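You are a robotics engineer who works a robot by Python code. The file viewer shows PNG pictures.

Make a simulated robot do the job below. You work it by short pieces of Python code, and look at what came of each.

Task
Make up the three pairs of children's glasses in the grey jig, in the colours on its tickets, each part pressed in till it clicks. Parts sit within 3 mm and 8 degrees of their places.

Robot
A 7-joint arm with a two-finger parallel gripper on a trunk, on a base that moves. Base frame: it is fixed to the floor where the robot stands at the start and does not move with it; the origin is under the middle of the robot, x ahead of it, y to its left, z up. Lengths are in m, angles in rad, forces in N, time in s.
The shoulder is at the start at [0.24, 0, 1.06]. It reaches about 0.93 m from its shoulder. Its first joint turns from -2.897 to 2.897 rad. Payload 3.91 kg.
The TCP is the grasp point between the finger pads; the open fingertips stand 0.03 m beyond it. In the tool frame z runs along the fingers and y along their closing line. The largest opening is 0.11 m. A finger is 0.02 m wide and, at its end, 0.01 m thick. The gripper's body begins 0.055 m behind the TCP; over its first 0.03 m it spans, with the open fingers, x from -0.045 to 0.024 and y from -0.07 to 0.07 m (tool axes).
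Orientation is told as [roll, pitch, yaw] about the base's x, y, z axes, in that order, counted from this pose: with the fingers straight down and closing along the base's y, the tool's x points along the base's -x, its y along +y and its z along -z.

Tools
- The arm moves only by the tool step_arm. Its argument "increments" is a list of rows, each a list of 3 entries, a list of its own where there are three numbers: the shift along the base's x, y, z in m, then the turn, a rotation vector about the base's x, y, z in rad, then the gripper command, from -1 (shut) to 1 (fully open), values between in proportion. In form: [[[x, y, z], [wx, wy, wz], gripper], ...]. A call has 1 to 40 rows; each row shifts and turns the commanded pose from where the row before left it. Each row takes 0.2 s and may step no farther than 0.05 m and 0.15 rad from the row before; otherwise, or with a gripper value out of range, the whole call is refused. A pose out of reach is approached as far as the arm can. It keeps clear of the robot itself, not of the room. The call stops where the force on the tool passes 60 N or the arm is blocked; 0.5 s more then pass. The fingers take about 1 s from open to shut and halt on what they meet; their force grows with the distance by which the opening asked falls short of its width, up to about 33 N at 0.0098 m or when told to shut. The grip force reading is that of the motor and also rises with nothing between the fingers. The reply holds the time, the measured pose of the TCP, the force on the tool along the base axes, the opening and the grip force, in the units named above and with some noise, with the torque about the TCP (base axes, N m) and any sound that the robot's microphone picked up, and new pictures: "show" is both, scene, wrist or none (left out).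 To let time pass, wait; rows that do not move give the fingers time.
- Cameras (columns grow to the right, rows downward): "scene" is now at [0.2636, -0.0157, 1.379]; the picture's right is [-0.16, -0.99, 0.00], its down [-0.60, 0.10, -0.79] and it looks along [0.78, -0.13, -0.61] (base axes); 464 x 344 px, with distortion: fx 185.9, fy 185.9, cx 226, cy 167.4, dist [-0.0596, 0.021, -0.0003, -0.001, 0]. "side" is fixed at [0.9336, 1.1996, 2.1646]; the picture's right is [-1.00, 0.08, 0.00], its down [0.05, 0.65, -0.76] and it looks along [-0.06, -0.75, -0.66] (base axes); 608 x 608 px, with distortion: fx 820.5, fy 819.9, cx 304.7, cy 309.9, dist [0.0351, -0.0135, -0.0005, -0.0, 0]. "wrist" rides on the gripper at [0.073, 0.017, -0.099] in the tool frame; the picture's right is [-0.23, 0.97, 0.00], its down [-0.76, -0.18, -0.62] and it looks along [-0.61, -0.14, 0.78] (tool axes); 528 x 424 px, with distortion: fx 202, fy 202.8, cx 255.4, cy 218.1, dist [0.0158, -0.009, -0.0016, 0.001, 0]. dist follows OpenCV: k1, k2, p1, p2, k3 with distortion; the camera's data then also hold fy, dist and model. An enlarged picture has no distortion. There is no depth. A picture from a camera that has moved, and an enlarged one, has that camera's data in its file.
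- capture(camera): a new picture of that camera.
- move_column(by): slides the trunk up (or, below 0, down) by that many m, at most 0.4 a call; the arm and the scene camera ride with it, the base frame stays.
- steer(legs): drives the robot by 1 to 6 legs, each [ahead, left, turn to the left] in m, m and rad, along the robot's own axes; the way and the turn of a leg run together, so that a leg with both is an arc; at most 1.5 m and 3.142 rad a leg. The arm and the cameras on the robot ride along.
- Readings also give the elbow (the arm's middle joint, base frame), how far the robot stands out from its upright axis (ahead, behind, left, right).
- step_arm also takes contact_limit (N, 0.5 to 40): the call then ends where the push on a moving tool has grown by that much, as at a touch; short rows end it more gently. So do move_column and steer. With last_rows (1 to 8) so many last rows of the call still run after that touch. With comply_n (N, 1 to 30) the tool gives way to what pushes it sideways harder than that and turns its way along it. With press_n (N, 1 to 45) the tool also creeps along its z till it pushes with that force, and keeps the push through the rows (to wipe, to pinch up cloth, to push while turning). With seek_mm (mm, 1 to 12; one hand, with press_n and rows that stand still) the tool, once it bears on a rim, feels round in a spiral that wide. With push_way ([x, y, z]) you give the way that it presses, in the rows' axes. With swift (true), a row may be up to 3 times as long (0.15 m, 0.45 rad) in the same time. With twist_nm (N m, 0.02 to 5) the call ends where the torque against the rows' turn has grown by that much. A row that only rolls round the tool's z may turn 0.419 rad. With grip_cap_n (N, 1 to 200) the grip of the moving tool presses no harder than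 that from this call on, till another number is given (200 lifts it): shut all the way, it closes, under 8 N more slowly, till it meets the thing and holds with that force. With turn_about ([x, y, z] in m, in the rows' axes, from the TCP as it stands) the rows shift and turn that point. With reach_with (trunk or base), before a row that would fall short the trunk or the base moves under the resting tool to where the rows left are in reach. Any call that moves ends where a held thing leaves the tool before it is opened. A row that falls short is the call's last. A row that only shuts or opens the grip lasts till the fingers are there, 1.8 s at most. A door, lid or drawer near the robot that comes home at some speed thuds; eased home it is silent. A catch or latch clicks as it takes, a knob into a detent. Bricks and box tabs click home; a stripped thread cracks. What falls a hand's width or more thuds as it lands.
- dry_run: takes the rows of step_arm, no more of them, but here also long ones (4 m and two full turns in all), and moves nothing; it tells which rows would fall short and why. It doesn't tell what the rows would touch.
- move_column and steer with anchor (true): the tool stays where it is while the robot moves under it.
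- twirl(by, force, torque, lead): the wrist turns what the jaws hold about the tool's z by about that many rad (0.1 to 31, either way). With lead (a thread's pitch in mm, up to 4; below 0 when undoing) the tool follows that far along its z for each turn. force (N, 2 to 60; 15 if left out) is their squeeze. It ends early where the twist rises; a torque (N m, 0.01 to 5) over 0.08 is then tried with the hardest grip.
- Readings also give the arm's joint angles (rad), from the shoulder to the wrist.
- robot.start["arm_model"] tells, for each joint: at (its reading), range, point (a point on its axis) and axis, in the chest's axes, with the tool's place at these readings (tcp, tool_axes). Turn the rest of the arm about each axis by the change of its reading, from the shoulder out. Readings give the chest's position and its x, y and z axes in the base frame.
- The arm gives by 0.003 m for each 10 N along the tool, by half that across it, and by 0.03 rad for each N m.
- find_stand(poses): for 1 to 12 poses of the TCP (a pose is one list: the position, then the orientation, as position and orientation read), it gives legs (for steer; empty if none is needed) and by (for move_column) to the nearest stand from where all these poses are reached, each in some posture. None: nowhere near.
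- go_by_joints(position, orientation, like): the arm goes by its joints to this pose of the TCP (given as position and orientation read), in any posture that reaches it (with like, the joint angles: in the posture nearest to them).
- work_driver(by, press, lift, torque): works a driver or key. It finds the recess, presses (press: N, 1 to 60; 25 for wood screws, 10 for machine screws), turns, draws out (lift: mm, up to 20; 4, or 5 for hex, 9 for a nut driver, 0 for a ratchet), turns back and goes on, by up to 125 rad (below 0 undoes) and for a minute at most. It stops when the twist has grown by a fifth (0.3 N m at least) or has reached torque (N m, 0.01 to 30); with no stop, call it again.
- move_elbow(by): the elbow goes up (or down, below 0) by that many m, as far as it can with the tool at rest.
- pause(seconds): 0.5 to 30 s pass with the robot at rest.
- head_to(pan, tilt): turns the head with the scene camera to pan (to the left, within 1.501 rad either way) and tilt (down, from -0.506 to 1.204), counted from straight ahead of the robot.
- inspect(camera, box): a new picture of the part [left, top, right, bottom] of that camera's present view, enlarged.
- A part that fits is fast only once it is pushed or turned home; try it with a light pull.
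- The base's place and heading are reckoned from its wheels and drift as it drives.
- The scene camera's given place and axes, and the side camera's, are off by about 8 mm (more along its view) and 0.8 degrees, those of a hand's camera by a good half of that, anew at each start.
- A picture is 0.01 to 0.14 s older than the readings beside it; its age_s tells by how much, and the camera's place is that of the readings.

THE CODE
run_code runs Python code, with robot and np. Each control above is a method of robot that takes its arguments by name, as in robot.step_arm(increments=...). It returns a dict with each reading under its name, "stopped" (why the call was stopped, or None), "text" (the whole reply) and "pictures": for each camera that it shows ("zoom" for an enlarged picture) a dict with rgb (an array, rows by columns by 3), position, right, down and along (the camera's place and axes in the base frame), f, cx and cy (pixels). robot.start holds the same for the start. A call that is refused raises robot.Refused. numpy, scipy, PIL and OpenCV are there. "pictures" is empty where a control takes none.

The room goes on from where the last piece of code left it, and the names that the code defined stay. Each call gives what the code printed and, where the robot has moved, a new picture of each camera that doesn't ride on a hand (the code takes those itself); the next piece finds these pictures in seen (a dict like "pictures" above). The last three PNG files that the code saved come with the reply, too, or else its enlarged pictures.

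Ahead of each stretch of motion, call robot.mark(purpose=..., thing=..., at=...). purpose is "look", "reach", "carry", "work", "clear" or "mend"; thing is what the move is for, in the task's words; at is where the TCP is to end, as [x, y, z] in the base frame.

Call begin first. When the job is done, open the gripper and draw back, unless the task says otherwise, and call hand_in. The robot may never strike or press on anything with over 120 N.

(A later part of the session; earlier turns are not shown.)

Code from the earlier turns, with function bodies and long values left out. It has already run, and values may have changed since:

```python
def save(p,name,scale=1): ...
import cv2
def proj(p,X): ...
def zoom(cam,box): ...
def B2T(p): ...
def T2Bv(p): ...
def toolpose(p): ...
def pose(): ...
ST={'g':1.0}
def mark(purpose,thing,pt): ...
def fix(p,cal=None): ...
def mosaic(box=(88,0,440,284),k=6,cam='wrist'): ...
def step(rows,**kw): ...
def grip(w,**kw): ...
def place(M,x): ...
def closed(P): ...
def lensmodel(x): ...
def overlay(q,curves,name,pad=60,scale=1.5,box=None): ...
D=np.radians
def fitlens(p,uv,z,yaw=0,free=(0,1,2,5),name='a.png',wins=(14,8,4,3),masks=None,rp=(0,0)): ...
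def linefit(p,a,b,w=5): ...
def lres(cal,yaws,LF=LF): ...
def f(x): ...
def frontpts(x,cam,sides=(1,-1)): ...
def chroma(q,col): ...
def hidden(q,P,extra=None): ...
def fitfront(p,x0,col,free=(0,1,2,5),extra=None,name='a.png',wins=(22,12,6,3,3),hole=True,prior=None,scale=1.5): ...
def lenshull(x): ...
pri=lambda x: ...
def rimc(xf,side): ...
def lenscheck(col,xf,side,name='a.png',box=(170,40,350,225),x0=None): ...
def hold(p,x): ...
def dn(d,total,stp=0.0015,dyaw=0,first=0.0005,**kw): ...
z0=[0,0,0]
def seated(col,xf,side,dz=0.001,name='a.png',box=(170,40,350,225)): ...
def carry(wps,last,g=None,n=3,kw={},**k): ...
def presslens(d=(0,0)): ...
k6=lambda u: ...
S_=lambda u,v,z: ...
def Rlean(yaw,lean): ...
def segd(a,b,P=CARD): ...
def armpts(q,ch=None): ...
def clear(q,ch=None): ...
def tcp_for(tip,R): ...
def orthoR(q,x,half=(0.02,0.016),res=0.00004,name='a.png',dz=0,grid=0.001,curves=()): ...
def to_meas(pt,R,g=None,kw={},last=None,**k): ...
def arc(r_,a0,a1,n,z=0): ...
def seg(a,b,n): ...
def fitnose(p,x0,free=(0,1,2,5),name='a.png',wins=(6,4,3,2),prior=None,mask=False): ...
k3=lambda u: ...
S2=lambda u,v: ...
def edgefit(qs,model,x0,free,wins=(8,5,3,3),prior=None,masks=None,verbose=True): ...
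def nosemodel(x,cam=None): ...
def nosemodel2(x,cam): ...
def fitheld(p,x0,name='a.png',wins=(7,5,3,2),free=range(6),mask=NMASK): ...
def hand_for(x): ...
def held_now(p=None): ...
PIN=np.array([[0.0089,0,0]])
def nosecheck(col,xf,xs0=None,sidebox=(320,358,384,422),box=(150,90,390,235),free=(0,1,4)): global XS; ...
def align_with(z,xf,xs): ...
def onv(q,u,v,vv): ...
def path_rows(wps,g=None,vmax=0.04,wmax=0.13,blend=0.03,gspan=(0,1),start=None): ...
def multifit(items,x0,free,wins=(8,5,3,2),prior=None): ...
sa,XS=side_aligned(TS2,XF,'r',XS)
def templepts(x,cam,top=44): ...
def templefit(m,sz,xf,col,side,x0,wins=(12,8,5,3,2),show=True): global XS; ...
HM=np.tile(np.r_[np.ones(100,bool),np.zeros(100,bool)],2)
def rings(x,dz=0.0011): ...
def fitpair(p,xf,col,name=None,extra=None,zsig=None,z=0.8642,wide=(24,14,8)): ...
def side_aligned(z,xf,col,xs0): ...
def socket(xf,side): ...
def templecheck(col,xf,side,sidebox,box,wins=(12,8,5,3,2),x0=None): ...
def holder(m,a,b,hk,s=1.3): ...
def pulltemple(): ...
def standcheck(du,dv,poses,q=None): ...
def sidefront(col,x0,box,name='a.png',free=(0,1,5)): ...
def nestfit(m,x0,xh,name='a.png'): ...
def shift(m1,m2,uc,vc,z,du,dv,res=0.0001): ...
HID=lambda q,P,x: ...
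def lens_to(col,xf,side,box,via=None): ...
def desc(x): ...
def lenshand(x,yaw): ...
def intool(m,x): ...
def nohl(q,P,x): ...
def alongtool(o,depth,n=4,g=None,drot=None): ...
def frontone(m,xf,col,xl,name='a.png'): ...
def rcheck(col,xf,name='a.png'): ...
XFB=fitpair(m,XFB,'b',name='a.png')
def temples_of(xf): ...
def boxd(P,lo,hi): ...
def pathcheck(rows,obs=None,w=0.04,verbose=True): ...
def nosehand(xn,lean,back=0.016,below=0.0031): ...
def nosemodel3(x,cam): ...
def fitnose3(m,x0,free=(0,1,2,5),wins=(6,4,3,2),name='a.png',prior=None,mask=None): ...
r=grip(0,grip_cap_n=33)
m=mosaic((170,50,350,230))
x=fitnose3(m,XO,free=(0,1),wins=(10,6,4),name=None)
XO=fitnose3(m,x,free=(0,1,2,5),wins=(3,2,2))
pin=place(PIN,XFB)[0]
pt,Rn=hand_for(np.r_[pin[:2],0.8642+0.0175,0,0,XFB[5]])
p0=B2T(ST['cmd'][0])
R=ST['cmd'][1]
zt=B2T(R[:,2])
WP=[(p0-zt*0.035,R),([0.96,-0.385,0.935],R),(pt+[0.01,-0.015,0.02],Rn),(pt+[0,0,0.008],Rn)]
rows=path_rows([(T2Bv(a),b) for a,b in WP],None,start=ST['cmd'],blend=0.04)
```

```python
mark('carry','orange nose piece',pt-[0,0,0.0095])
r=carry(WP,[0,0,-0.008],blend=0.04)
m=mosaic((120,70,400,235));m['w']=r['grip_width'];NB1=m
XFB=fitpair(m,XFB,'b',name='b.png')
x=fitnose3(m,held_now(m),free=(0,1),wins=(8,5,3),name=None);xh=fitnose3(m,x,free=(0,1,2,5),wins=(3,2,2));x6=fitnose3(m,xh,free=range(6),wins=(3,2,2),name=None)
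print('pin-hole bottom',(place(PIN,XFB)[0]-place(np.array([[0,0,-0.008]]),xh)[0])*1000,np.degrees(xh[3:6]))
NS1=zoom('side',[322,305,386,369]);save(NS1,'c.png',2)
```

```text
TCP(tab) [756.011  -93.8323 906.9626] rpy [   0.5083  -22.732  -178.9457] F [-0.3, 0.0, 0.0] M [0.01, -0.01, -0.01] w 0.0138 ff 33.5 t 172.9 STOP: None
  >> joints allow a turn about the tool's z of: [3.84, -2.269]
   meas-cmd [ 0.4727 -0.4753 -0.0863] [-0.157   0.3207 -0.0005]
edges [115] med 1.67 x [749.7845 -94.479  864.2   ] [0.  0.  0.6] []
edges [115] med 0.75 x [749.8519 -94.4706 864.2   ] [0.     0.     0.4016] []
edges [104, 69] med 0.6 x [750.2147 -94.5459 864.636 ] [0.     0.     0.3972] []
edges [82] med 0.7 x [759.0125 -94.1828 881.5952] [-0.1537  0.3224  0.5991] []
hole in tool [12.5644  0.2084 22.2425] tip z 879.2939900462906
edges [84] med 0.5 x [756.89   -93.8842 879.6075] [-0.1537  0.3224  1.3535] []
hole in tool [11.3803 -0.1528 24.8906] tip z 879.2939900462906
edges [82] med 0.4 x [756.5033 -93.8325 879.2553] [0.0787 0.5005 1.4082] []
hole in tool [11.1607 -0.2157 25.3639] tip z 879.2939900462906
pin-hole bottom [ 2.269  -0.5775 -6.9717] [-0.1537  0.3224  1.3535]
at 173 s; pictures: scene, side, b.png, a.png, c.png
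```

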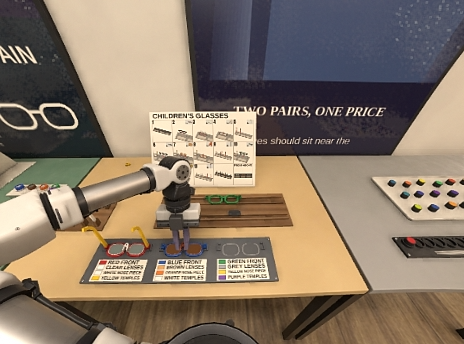

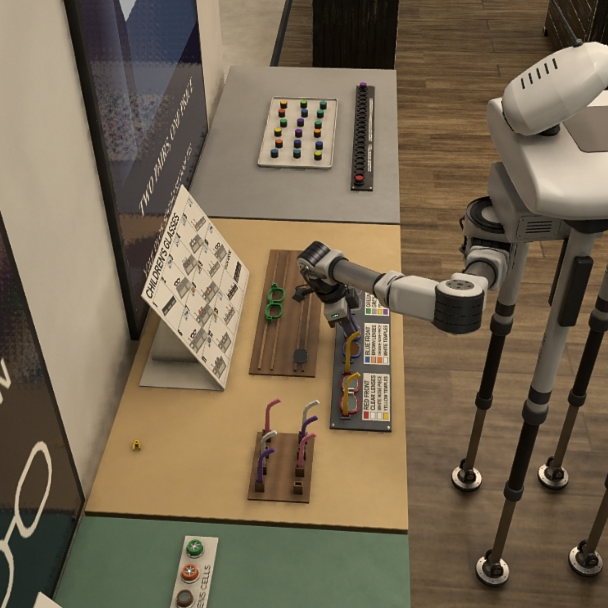

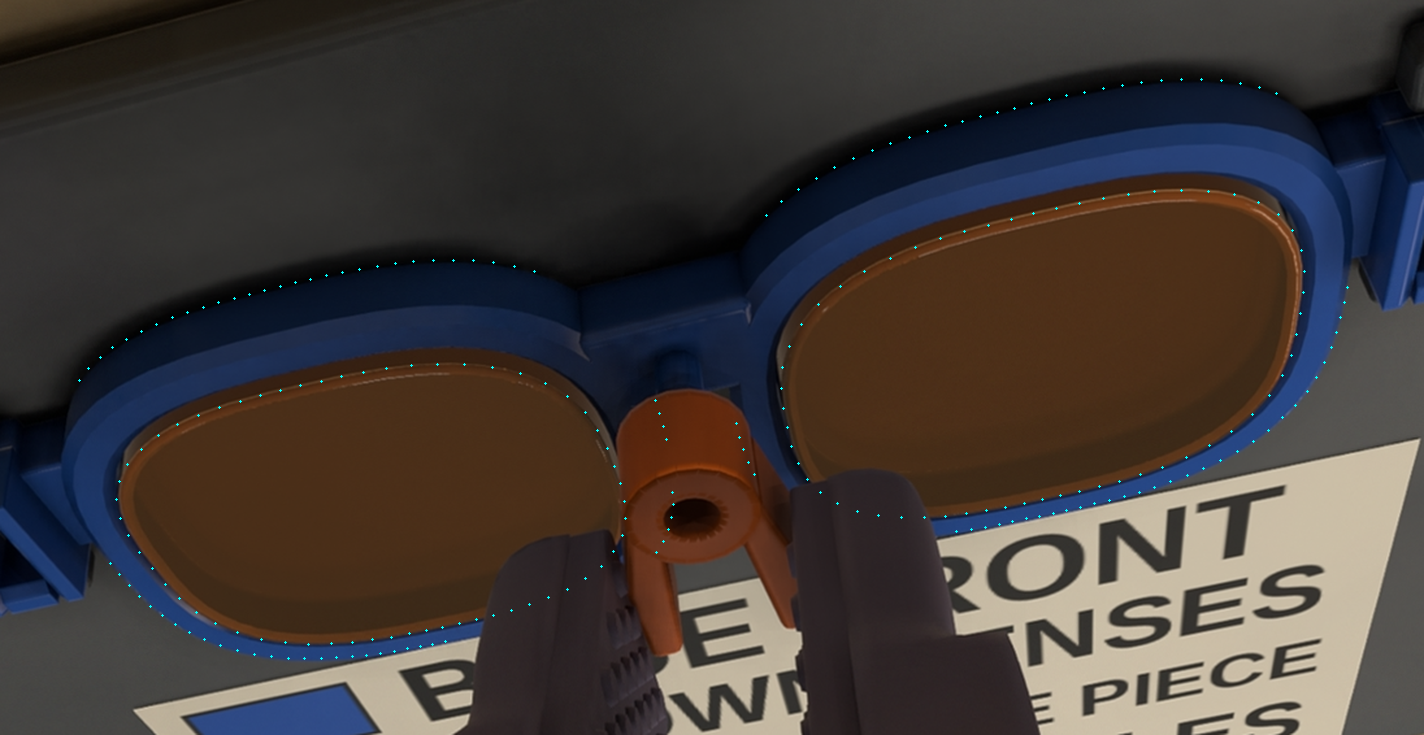

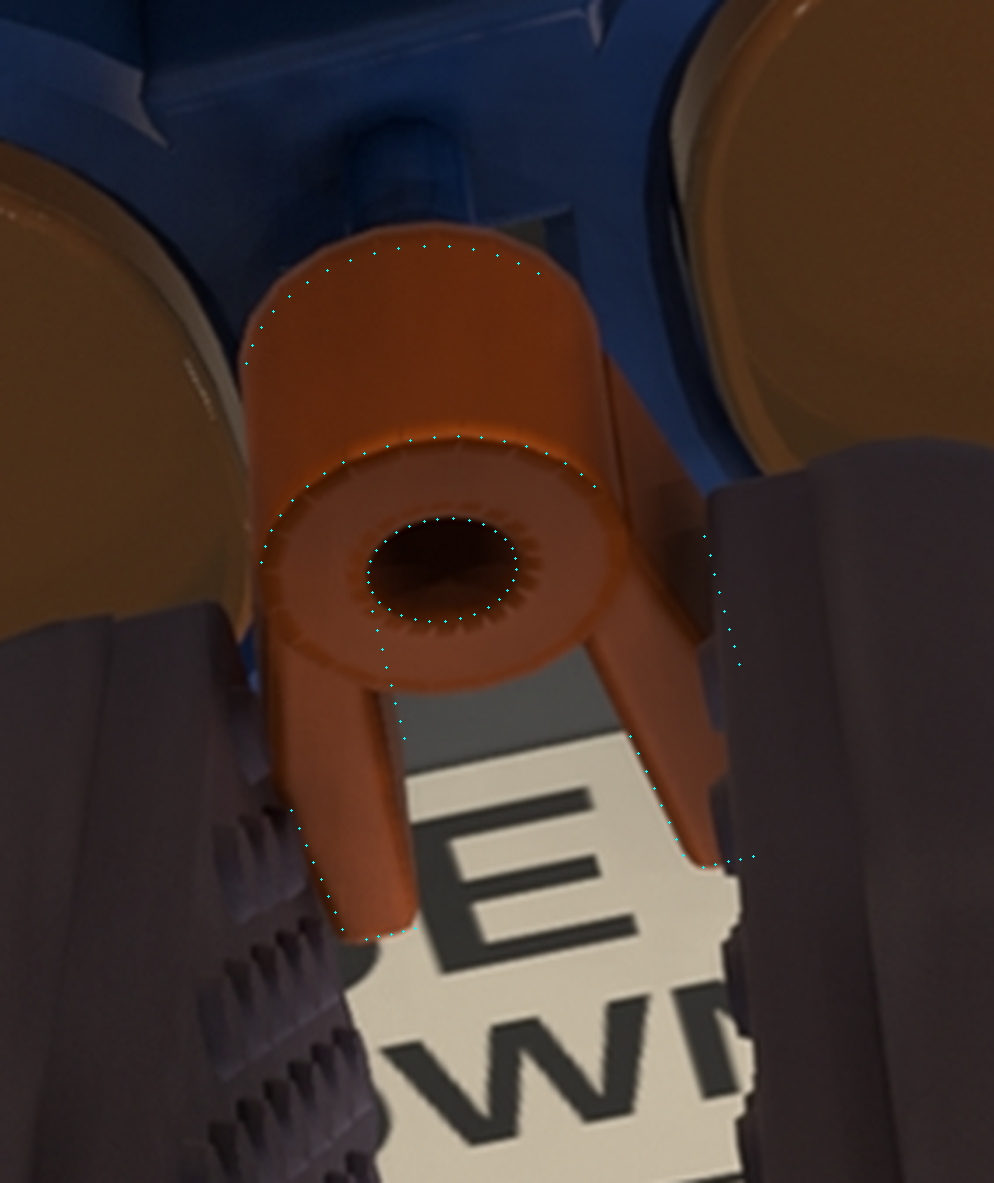

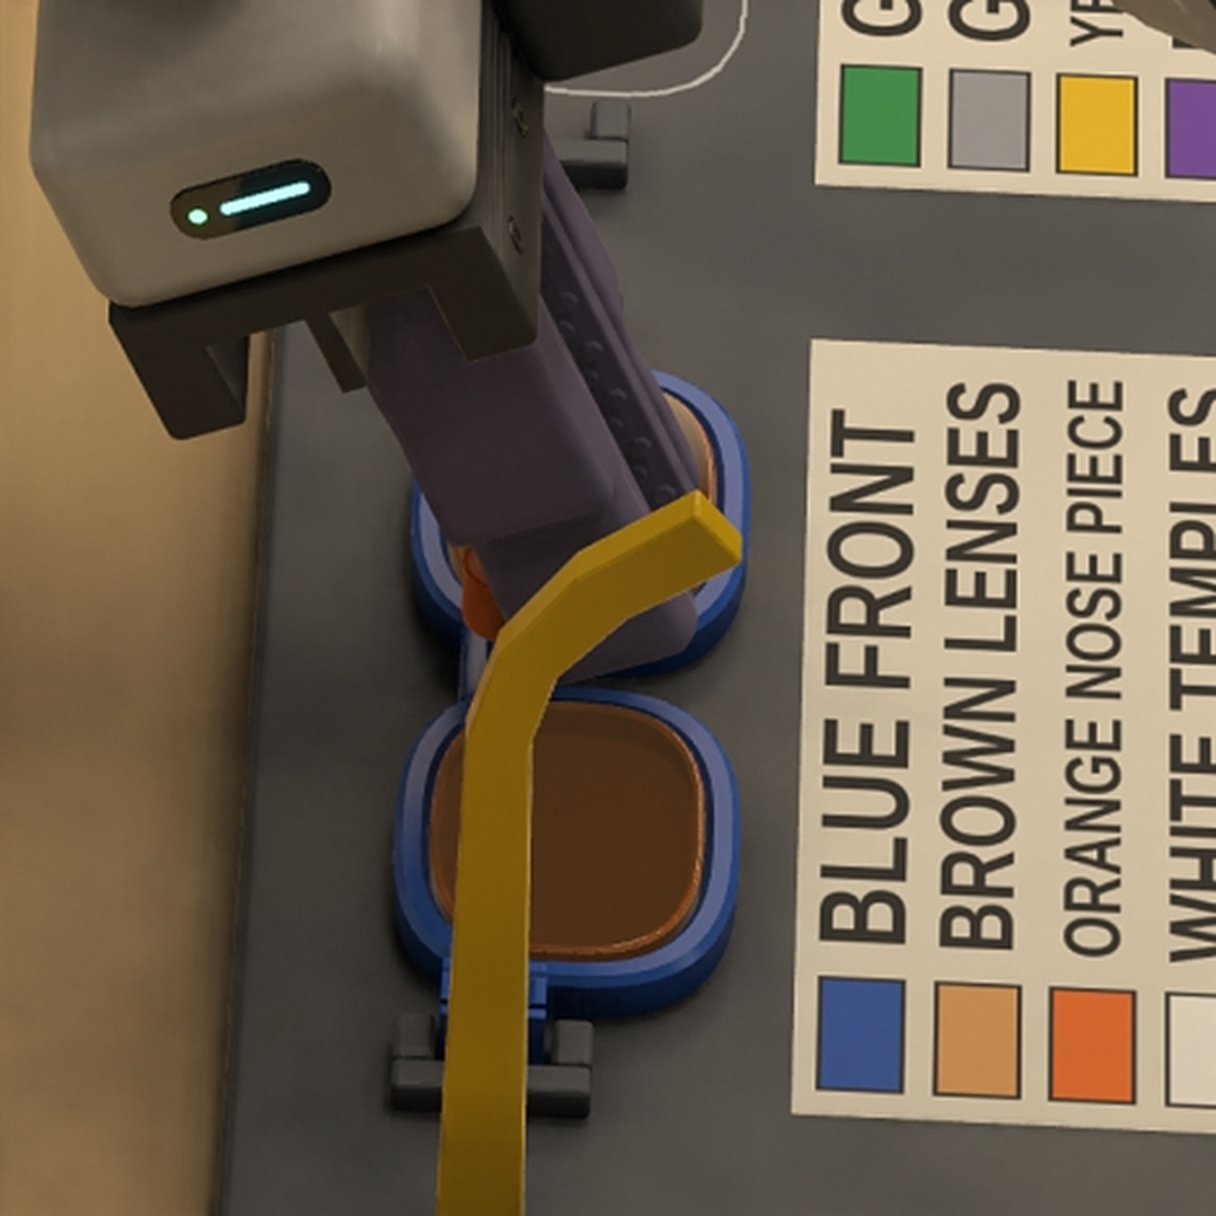

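```python
XSR=XS.copy()
def side_blue(z,xf,col,xs0,name=None):
    cam=B2T(z['position']);a=z['rgb'].astype(np.float32);ch=chroma(z,col)['rgb'][...,0]
    K=frontpts(xs0,cam)[2]&HM
    near=cv2.dilate((ch>60).astype(np.uint8),np.ones((9,9),np.uint8))>0
    yel=cv2.dilate(((a[...,0]>a[...,2]*3)&(a[...,1]>a[...,0]*0.58)|(a.min(-1)>120)&(a.max(-1)-a.min(-1)<45)).astype(np.uint8),np.ones((9,9),np.uint8))>0
    def mk(P):
        uv=np.clip(proj(z,T2Bv(P)).astype(int),0,[a.shape[1]-1,a.shape[0]-1]);return near[uv[:,1],uv[:,0]]&~yel[uv[:,1],uv[:,0]]
    it1=(chroma(z,col),lambda x:frontpts(x,cam)[:2],lambda P:K&mk(P));it2=(z,rings,mk)
    xs=multifit([(it1[0],it1[1],lambda P:K)],xs0,[0,1],wins=(12,8,5));xs=multifit([it1,it2],xs,[0,1,5],wins=(3,2,2))
    if name: P=it1[1](xs)[0];Q=rings(xs)[0];overlay(z,[P[it1[2](P)],Q[mk(Q)]],name,scale=3.5,pad=30)
    return align_with(z,xf,xs),xs
sa,XSB=side_blue(NS1,XFB,'b',XSR+[0.0003,-0.171,0,0,0,0],'c.png')
xh=held_now(NB1);q=fix(NB1);overlay(q,[nosemodel3(xh,B2T(q['position']))[0],place(arc(0.002,-90,90,12)[0]+PIN,XFB),place(seg([8.9,2,0],[8.9,2,5],5)[0],XFB),place(seg([8.9,-2,0],[8.9,-2,5],5)[0],XFB)],'a.png',scale=3.5,pad=60)
cs=[place(arc(0.00222,0,350,16)[0],xh),place(arc(0.00538,-90,90,14)[0],xh),place(arc(0.00538,0,90,8,-0.008)[0],xh),place(seg([5.38,0,0],[5.38,0,-8],5)[0],xh)]
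overlay(sa,cs,'b.png',pad=50,scale=8)
print('pin-hole bottom',(place(PIN,XFB)[0]-place(np.array([[0,0,-0.008]]),xh)[0])*1000,np.degrees(xh[3:6]))
```

```text
edges [143] med 0.5 x [736.2609 -83.9405 856.5   ] [0.     0.     0.0388] []
edges [131, 9] med 0.26 x [736.234  -83.9597 856.5   ] [ 0.      0.     -0.2054] []
pin-hole bottom [-0.271  -0.2106 -8.9593] [-0.1537  0.3224  0.5991]
at 173 s; pictures: c.png, a.png, b.png
```

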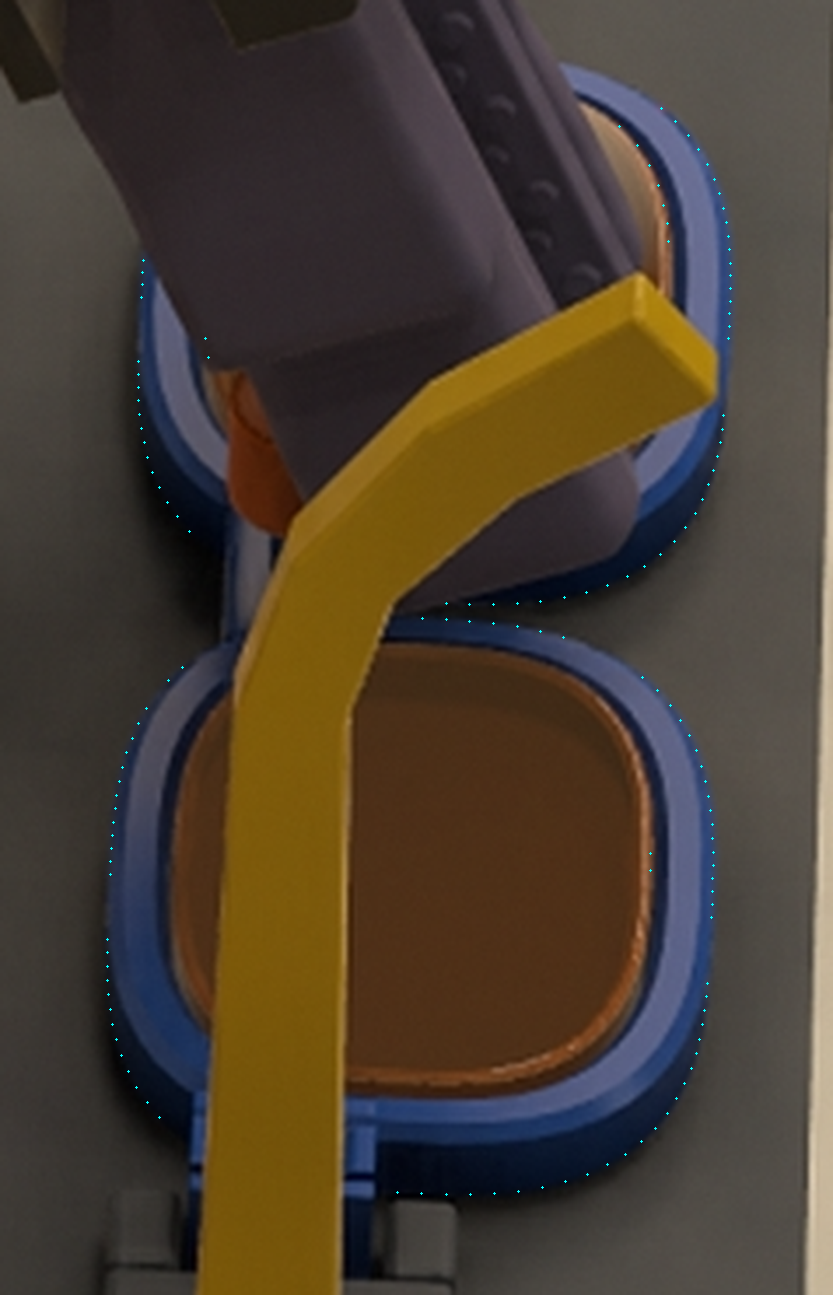

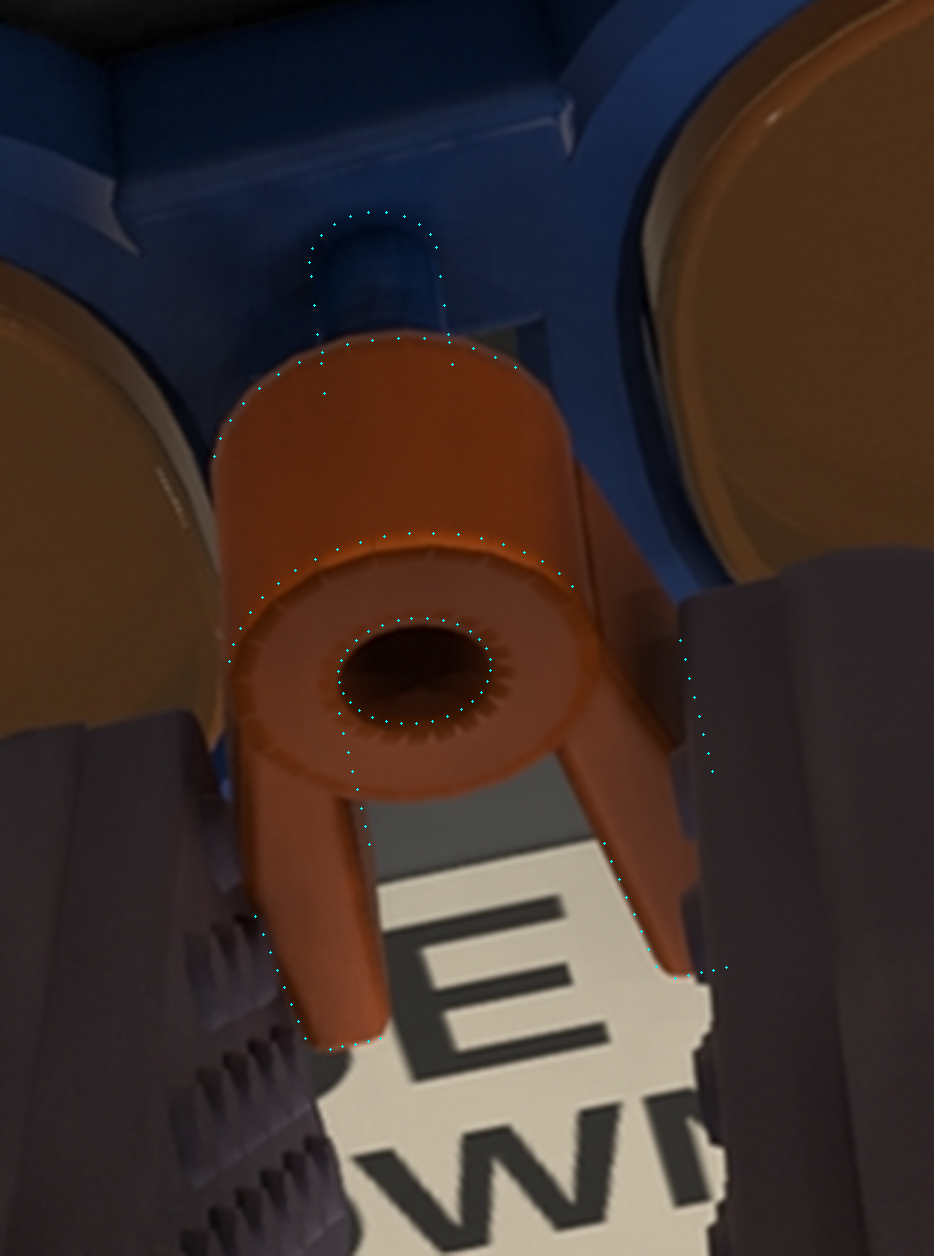

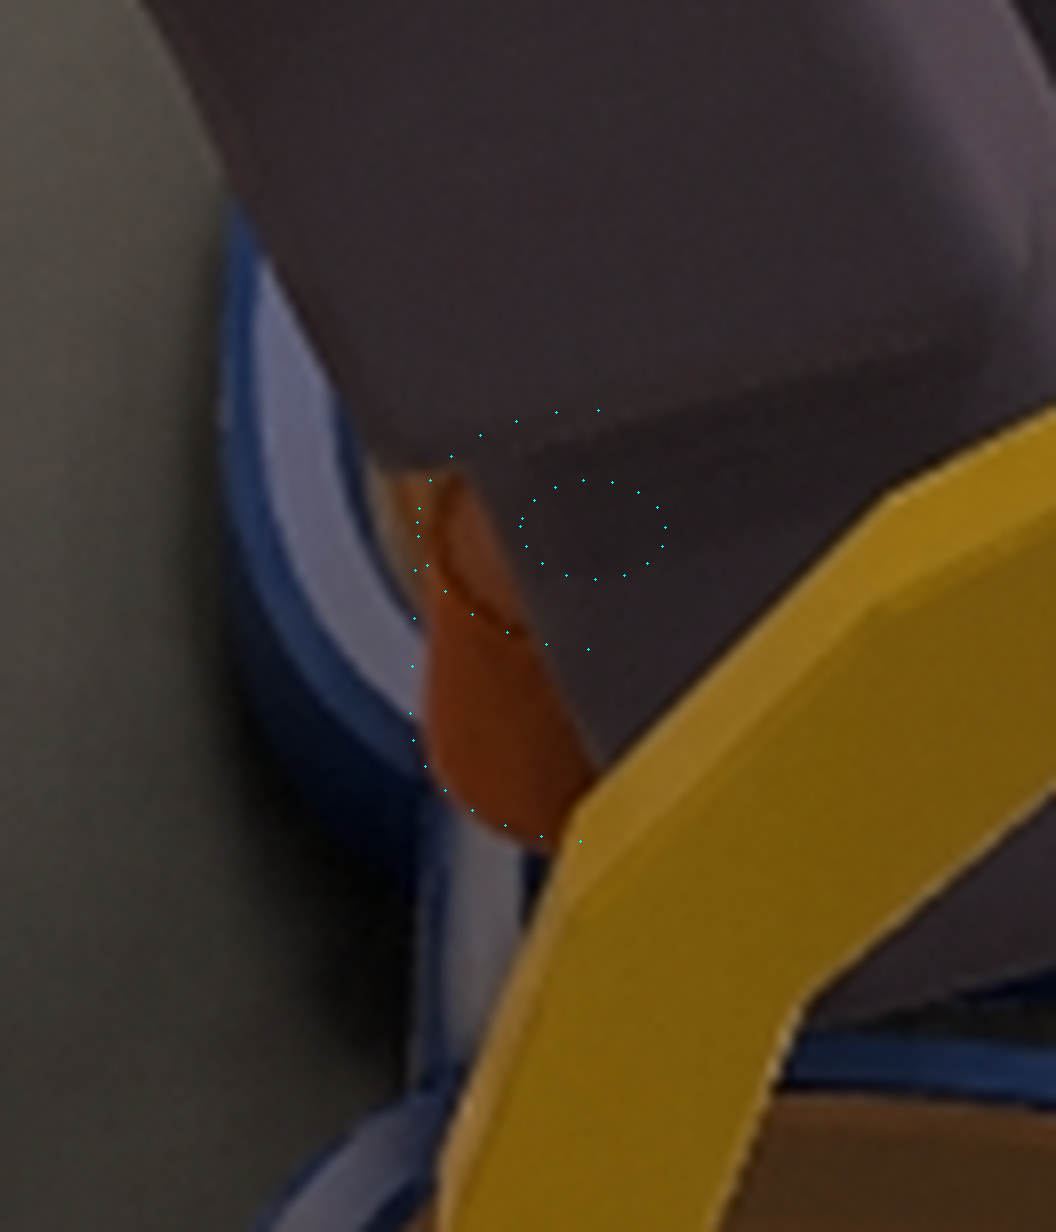

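```python
xh[:3]+=[-0.0004,0,-0.00035];hold(NB1,xh)
def nosecheck2(col,xf,xs0,sidebox,box=(120,70,400,235)):
    m=mosaic(box);m['w']=ST['r']['grip_width'];xf=fitpair(m,xf,col);xh=held_now(m);q=fix(m)
    sa,xs=side_blue(zoom('side',sidebox),xf,col,xs0)
    overlay(q,[nosemodel3(xh,B2T(q['position']))[0],place(arc(0.002,-90,90,12)[0]+PIN,xf)],'a.png',scale=3,pad=60)
    cs=[place(arc(0.00222,0,350,16)[0],xh),place(arc(0.00538,-90,90,14)[0],xh),place(arc(0.00538,0,90,8,-0.008)[0],xh),place(seg([5.38,0,0],[5.38,0,-8],5)[0],xh)]
    overlay(sa,cs,'b.png',pad=40,scale=7);d=place(PIN,xf)[0]-place(np.array([[0,0,-0.008]]),xh)[0]
    print('pin-hole bottom',d*1000,np.degrees(xh[3:6]));return xf,xs,xh,d
r=dn([0.0001,-0.0002],0.0024,stp=0.001,contact_limit=3)
XFB,XSB,xh,d=nosecheck2('b',XFB,XSB,[322,305,386,369])
```

```text
TCP(tab) [755.9532 -93.4962 904.0333] rpy [   0.4524  -22.654  -178.9215] F [-0.5, -0.3, -0.6] M [0.0, -0.03, -0.04] w 0.0138 ff 33.3 t 173.9 STOP: None
  >> joints allow a turn about the tool's z of: [3.84, -2.269]
   meas-cmd [ 0.315   0.0608 -0.6156] [-0.1041  0.2437  0.0022]
edges [100] med 0.64 x [750.1152 -93.7865 864.2   ] [0.     0.     0.3972] []
edges [100] med 0.43 x [750.1323 -93.7947 864.2   ] [0.    0.    0.435] []
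edges [90, 73] med 0.5 x [750.291  -93.8155 864.3576] [0.     0.     0.4397] []
edges [133] med 0.36 x [736.2357 -83.8976 856.5   ] [ 0.      0.     -0.2054] []
edges [122, 11] med 0.26 x [736.238  -83.8834 856.5   ] [ 0.      0.     -0.2298] []
pin-hole bottom [ 0.2176  0.159  -5.9621] [-0.1015  0.2447  0.602 ]
at 174 s; pictures: scene, side, a.png, b.png
```

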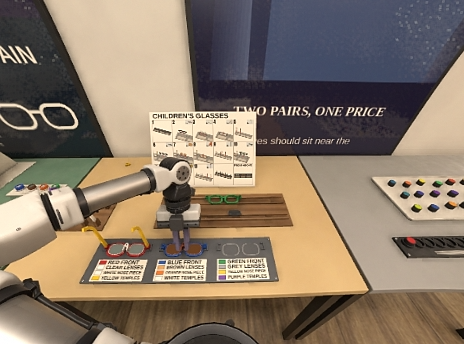

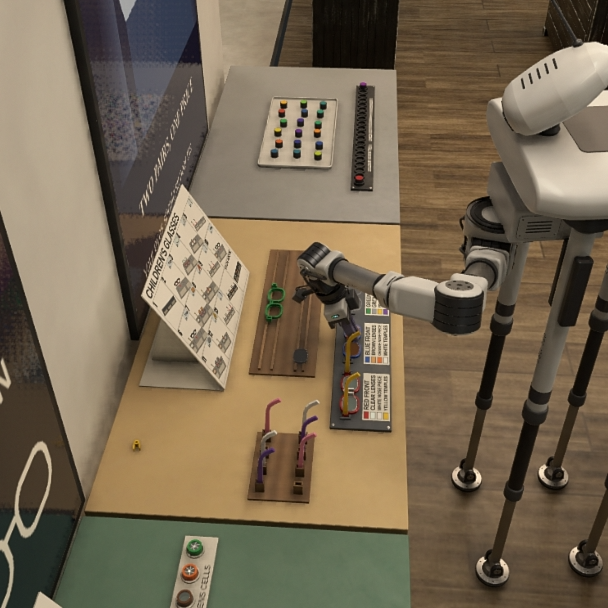

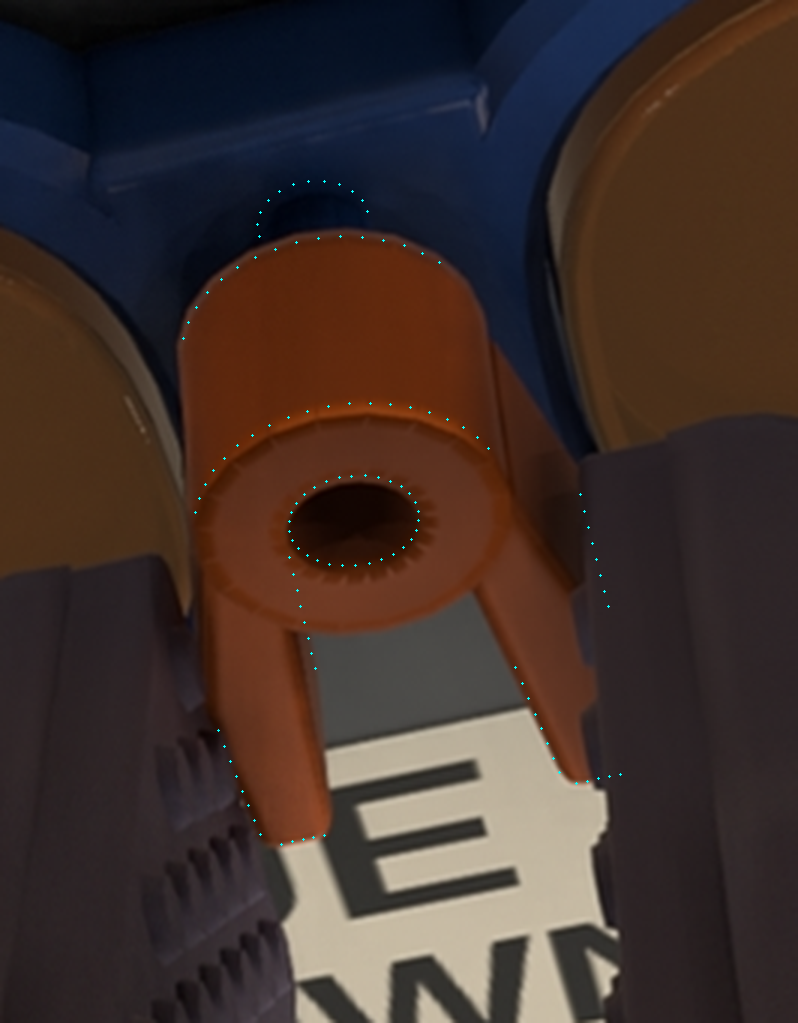

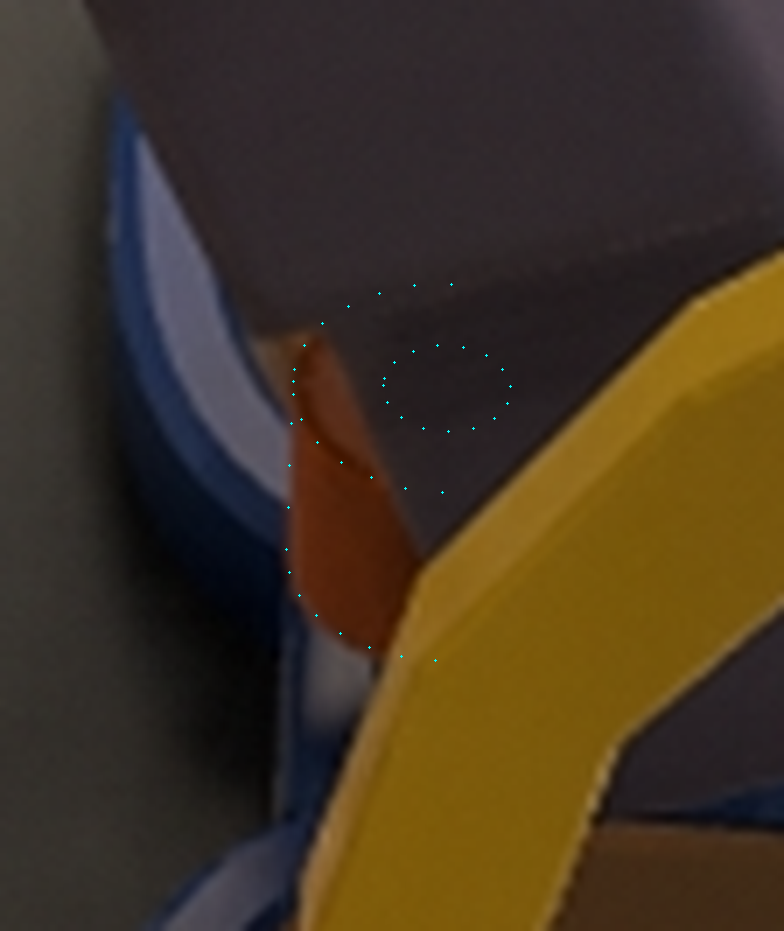

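```python
mark('work','orange nose piece',B2T(pose()[0])+[0,0,-0.006])
r=dn([0.0001,0.0],0.0055,stp=0.001,contact_limit=3.5)
XFB,XSB,xh,d=nosecheck2('b',XFB,XSB,[322,305,386,369])
```

```text
TCP(tab) [755.8153 -94.0882 899.0384] rpy [   0.4421  -22.6552 -178.8748] F [-0.4, -0.5, 2.1] M [0.02, -0.06, 0.01] w 0.0138 ff 32.8 t 175.5 STOP: None
  >> joints allow a turn about the tool's z of: [3.84, -2.269]
  >> heard: snap
   meas-cmd [ 0.077  -0.5312 -0.1105] [-0.0947  0.2451  0.0449]
edges [100] med 0.57 x [749.6245 -94.4272 864.2   ] [0.     0.     0.4397] []
edges [100] med 0.46 x [749.6457 -94.4407 864.2   ] [0.     0.     0.3772] []
edges [79, 51] med 0.44 x [749.6693 -94.4552 864.1874] [0.     0.     0.3989] []
edges [126] med 0.36 x [735.8577 -84.0604 856.5   ] [ 0.      0.     -0.2298] []
edges [110, 10] med 0.26 x [735.8504 -83.984  856.5   ] [ 0.      0.     -0.3344] []
pin-hole bottom [-0.2655  0.0971 -1.1372] [-0.092   0.2461  0.6447]
at 176 s; pictures: scene, side, a.png, b.png
```

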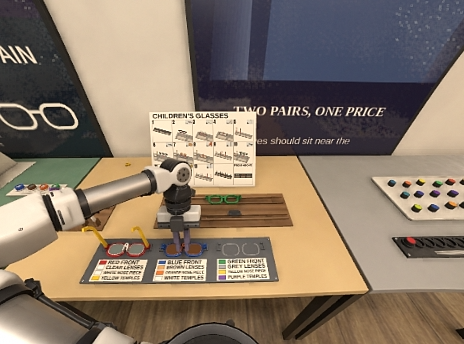

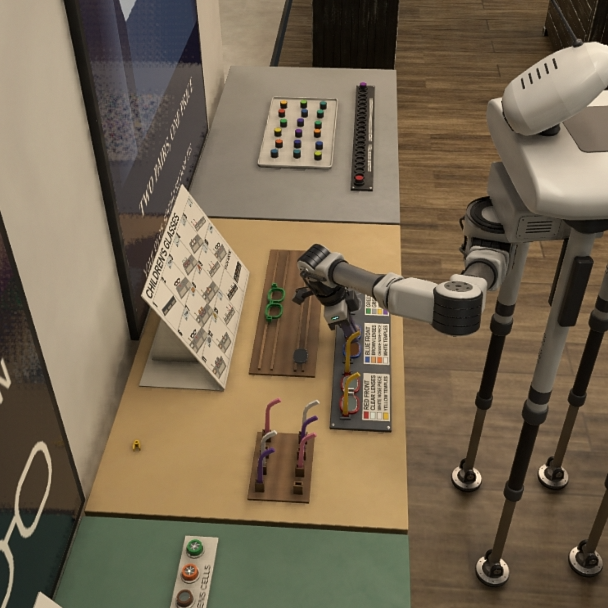

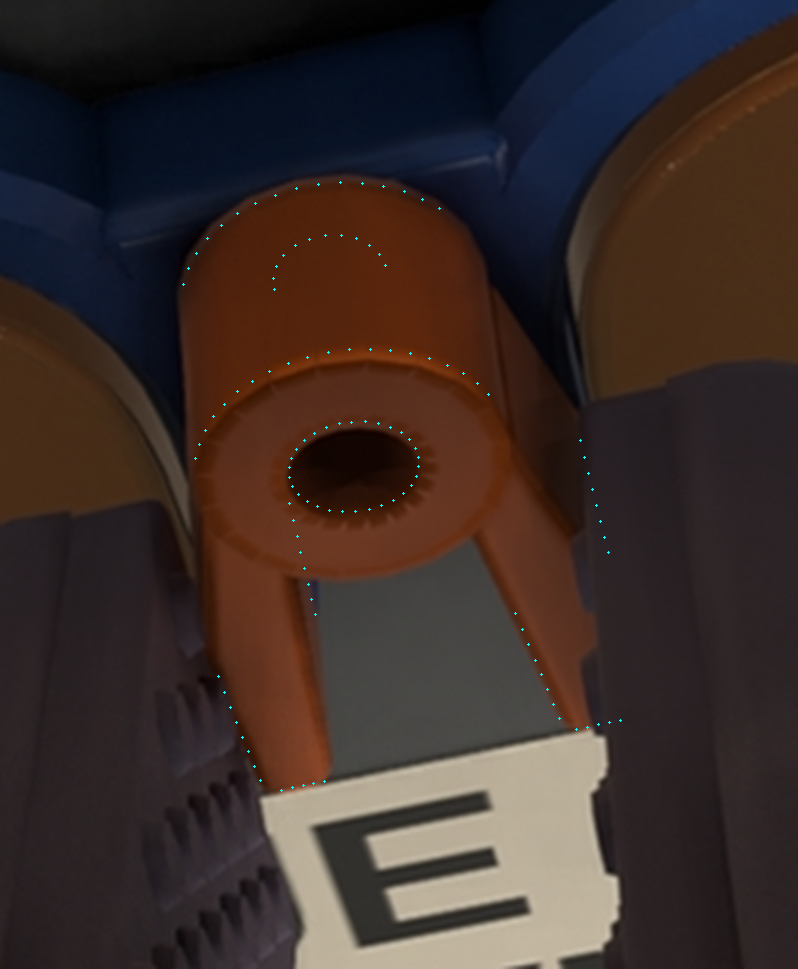

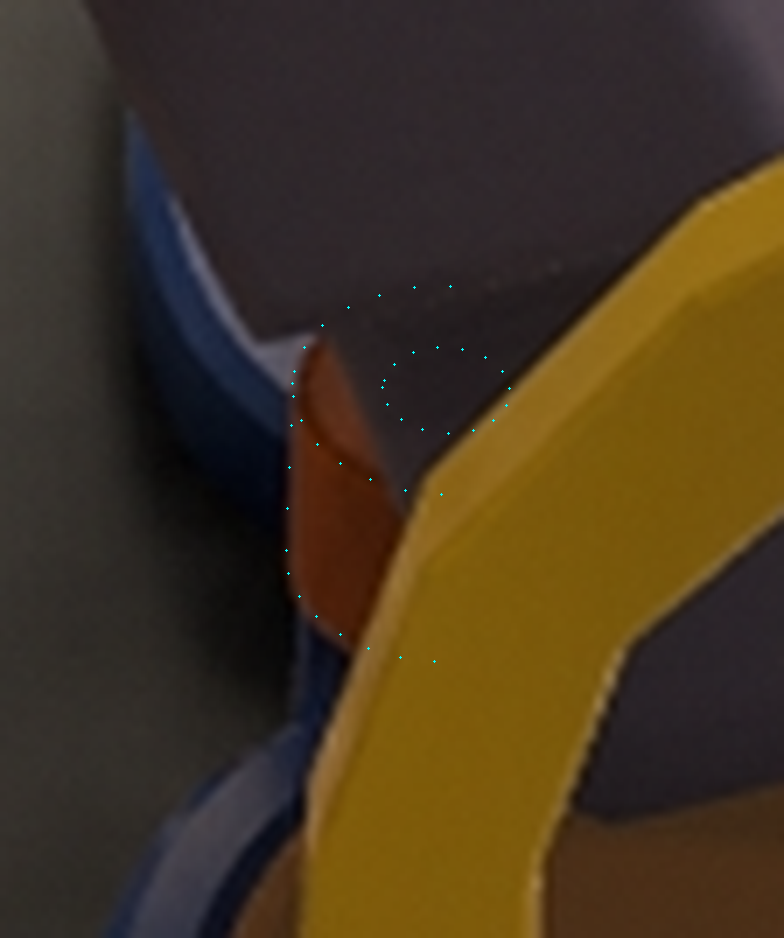

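```python
r=step([[[0,0,-0.0012],z0,ST['g']]]*3,contact_limit=7)
XFB,XSB,xh,d=nosecheck2('b',XFB,XSB,[322,305,386,369])
```

```text
TCP(tab) [755.7528 -94.1281 898.9339] rpy [   0.4733  -22.7115 -178.8831] F [0.6, -0.1, -0.1] M [-0.02, -0.04, -0.03] w 0.0138 ff 32.6 t 176.7 STOP: stopped in row 3: the force on the tool changed by as much as was asked; the commanded pose now lies on the row's line, as far along as the tool got
  >> joints allow a turn about the tool's z of: [3.84, -2.269]
  >> stopped in row 3: the force on the tool changed by as much as was asked; the commanded pose now lies on the row's line, as far along as the tool got
   meas-cmd [0. 0. 0.] [0. 0. 0.]
edges [100] med 0.5 x [749.3562 -94.4886 864.2   ] [0.     0.     0.3989] []
edges [100] med 0.48 x [749.3596 -94.4811 864.2   ] [0.     0.     0.4324] []
edges [99, 74] med 0.48 x [749.5334 -94.5203 864.3667] [0.     0.     0.4341] []
edges [125] med 0.44 x [735.882  -84.0908 856.5   ] [ 0.      0.     -0.3344] []
edges [107, 10] med 0.28 x [735.8815 -83.9984 856.5   ] [ 0.      0.     -0.3118] []
pin-hole bottom [-0.3063  0.0946 -0.8508] [-0.1212  0.3021  0.6483]
at 177 s; pictures: scene, side, a.png, b.png
```

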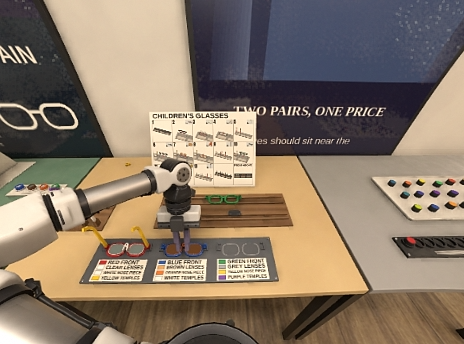

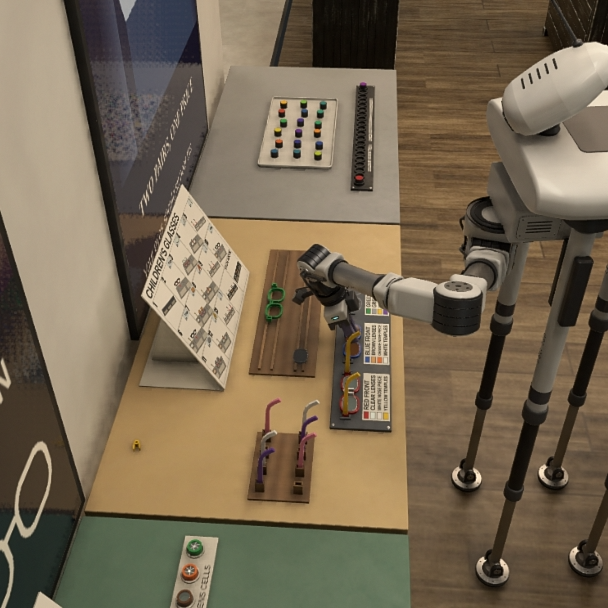

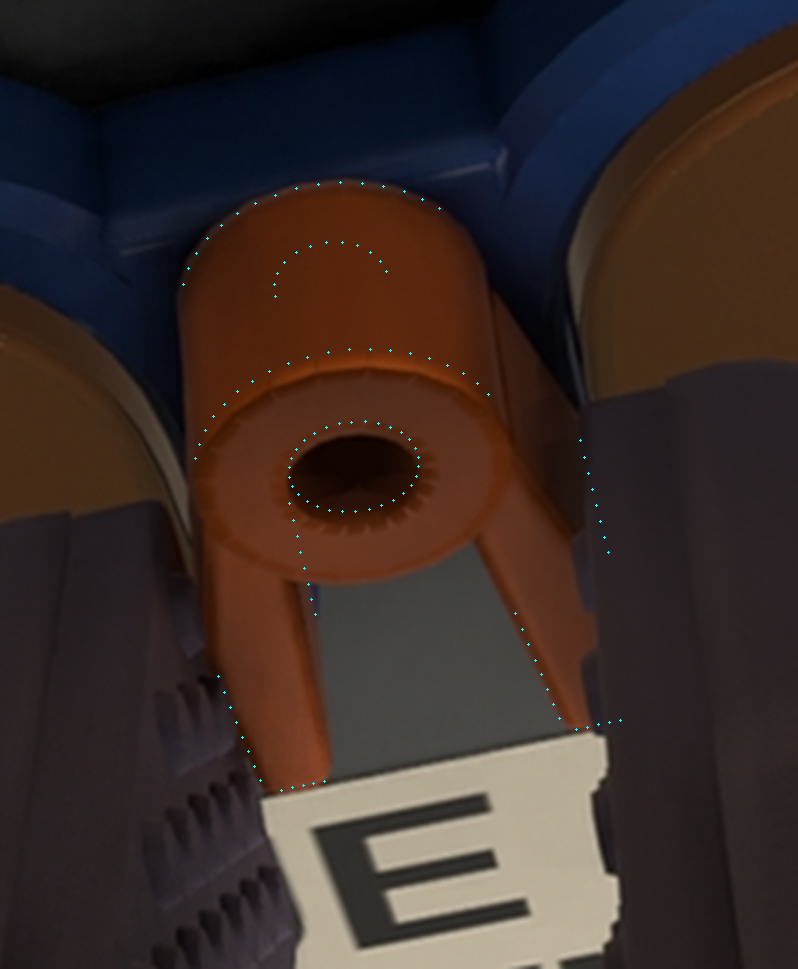

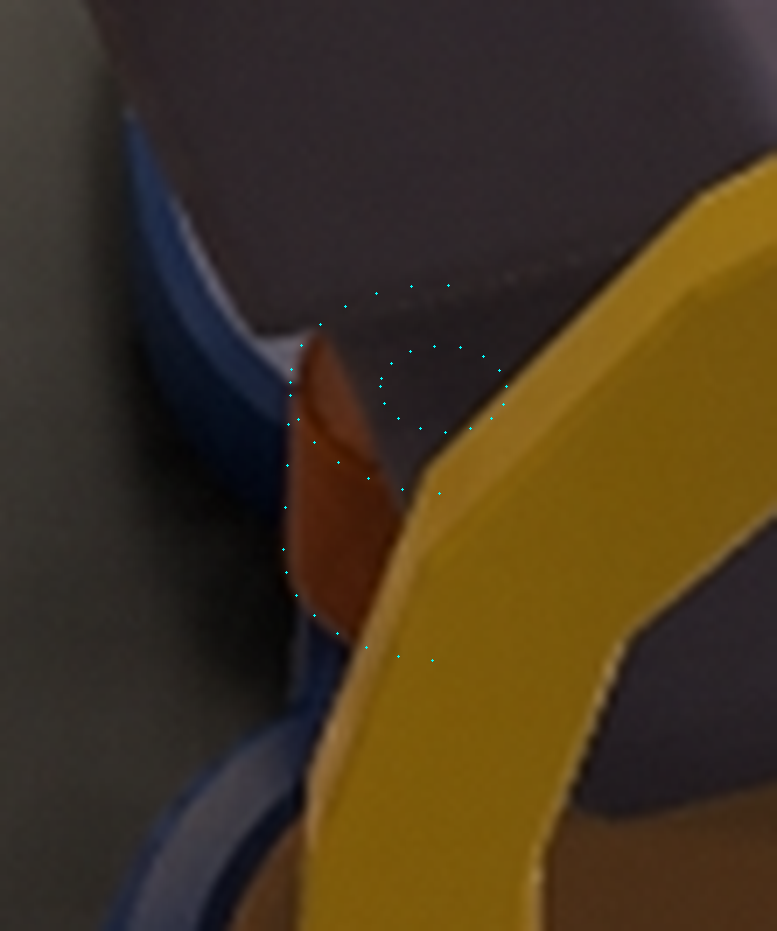

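```python
p0=B2T(ST['cmd'][0]);R=ST['cmd'][1];zt=B2T(R[:,2]);RU=Rlean(180.5,0)
WP=[(p0-zt*0.035,R),([0.83,-0.03,1.0],Rlean(180.5,10)),([0.8365,0.14,1.045],RU),([0.8365,0.2125,1.043],RU)]
rows=path_rows([(T2Bv(a),b) for a,b in WP],None,start=ST['cmd'],blend=0.05);pathcheck(rows,w=0.024)
print(robot.dry_run(increments=rows)['text'])
save(zoom('side',[240,390,330,510]),'a.png',1.8)
```

```text
card {}
red {'fing': (0.049, 3), 'body': (0.038, 0)}
stand {'fing': (0.027, 11)}
rows 12 ik err 0.0 q end [-80. 109.  83.  80.  73. 100.   6.]
every row is in reach
at 177 s; pictures: scene, side, a.png
```

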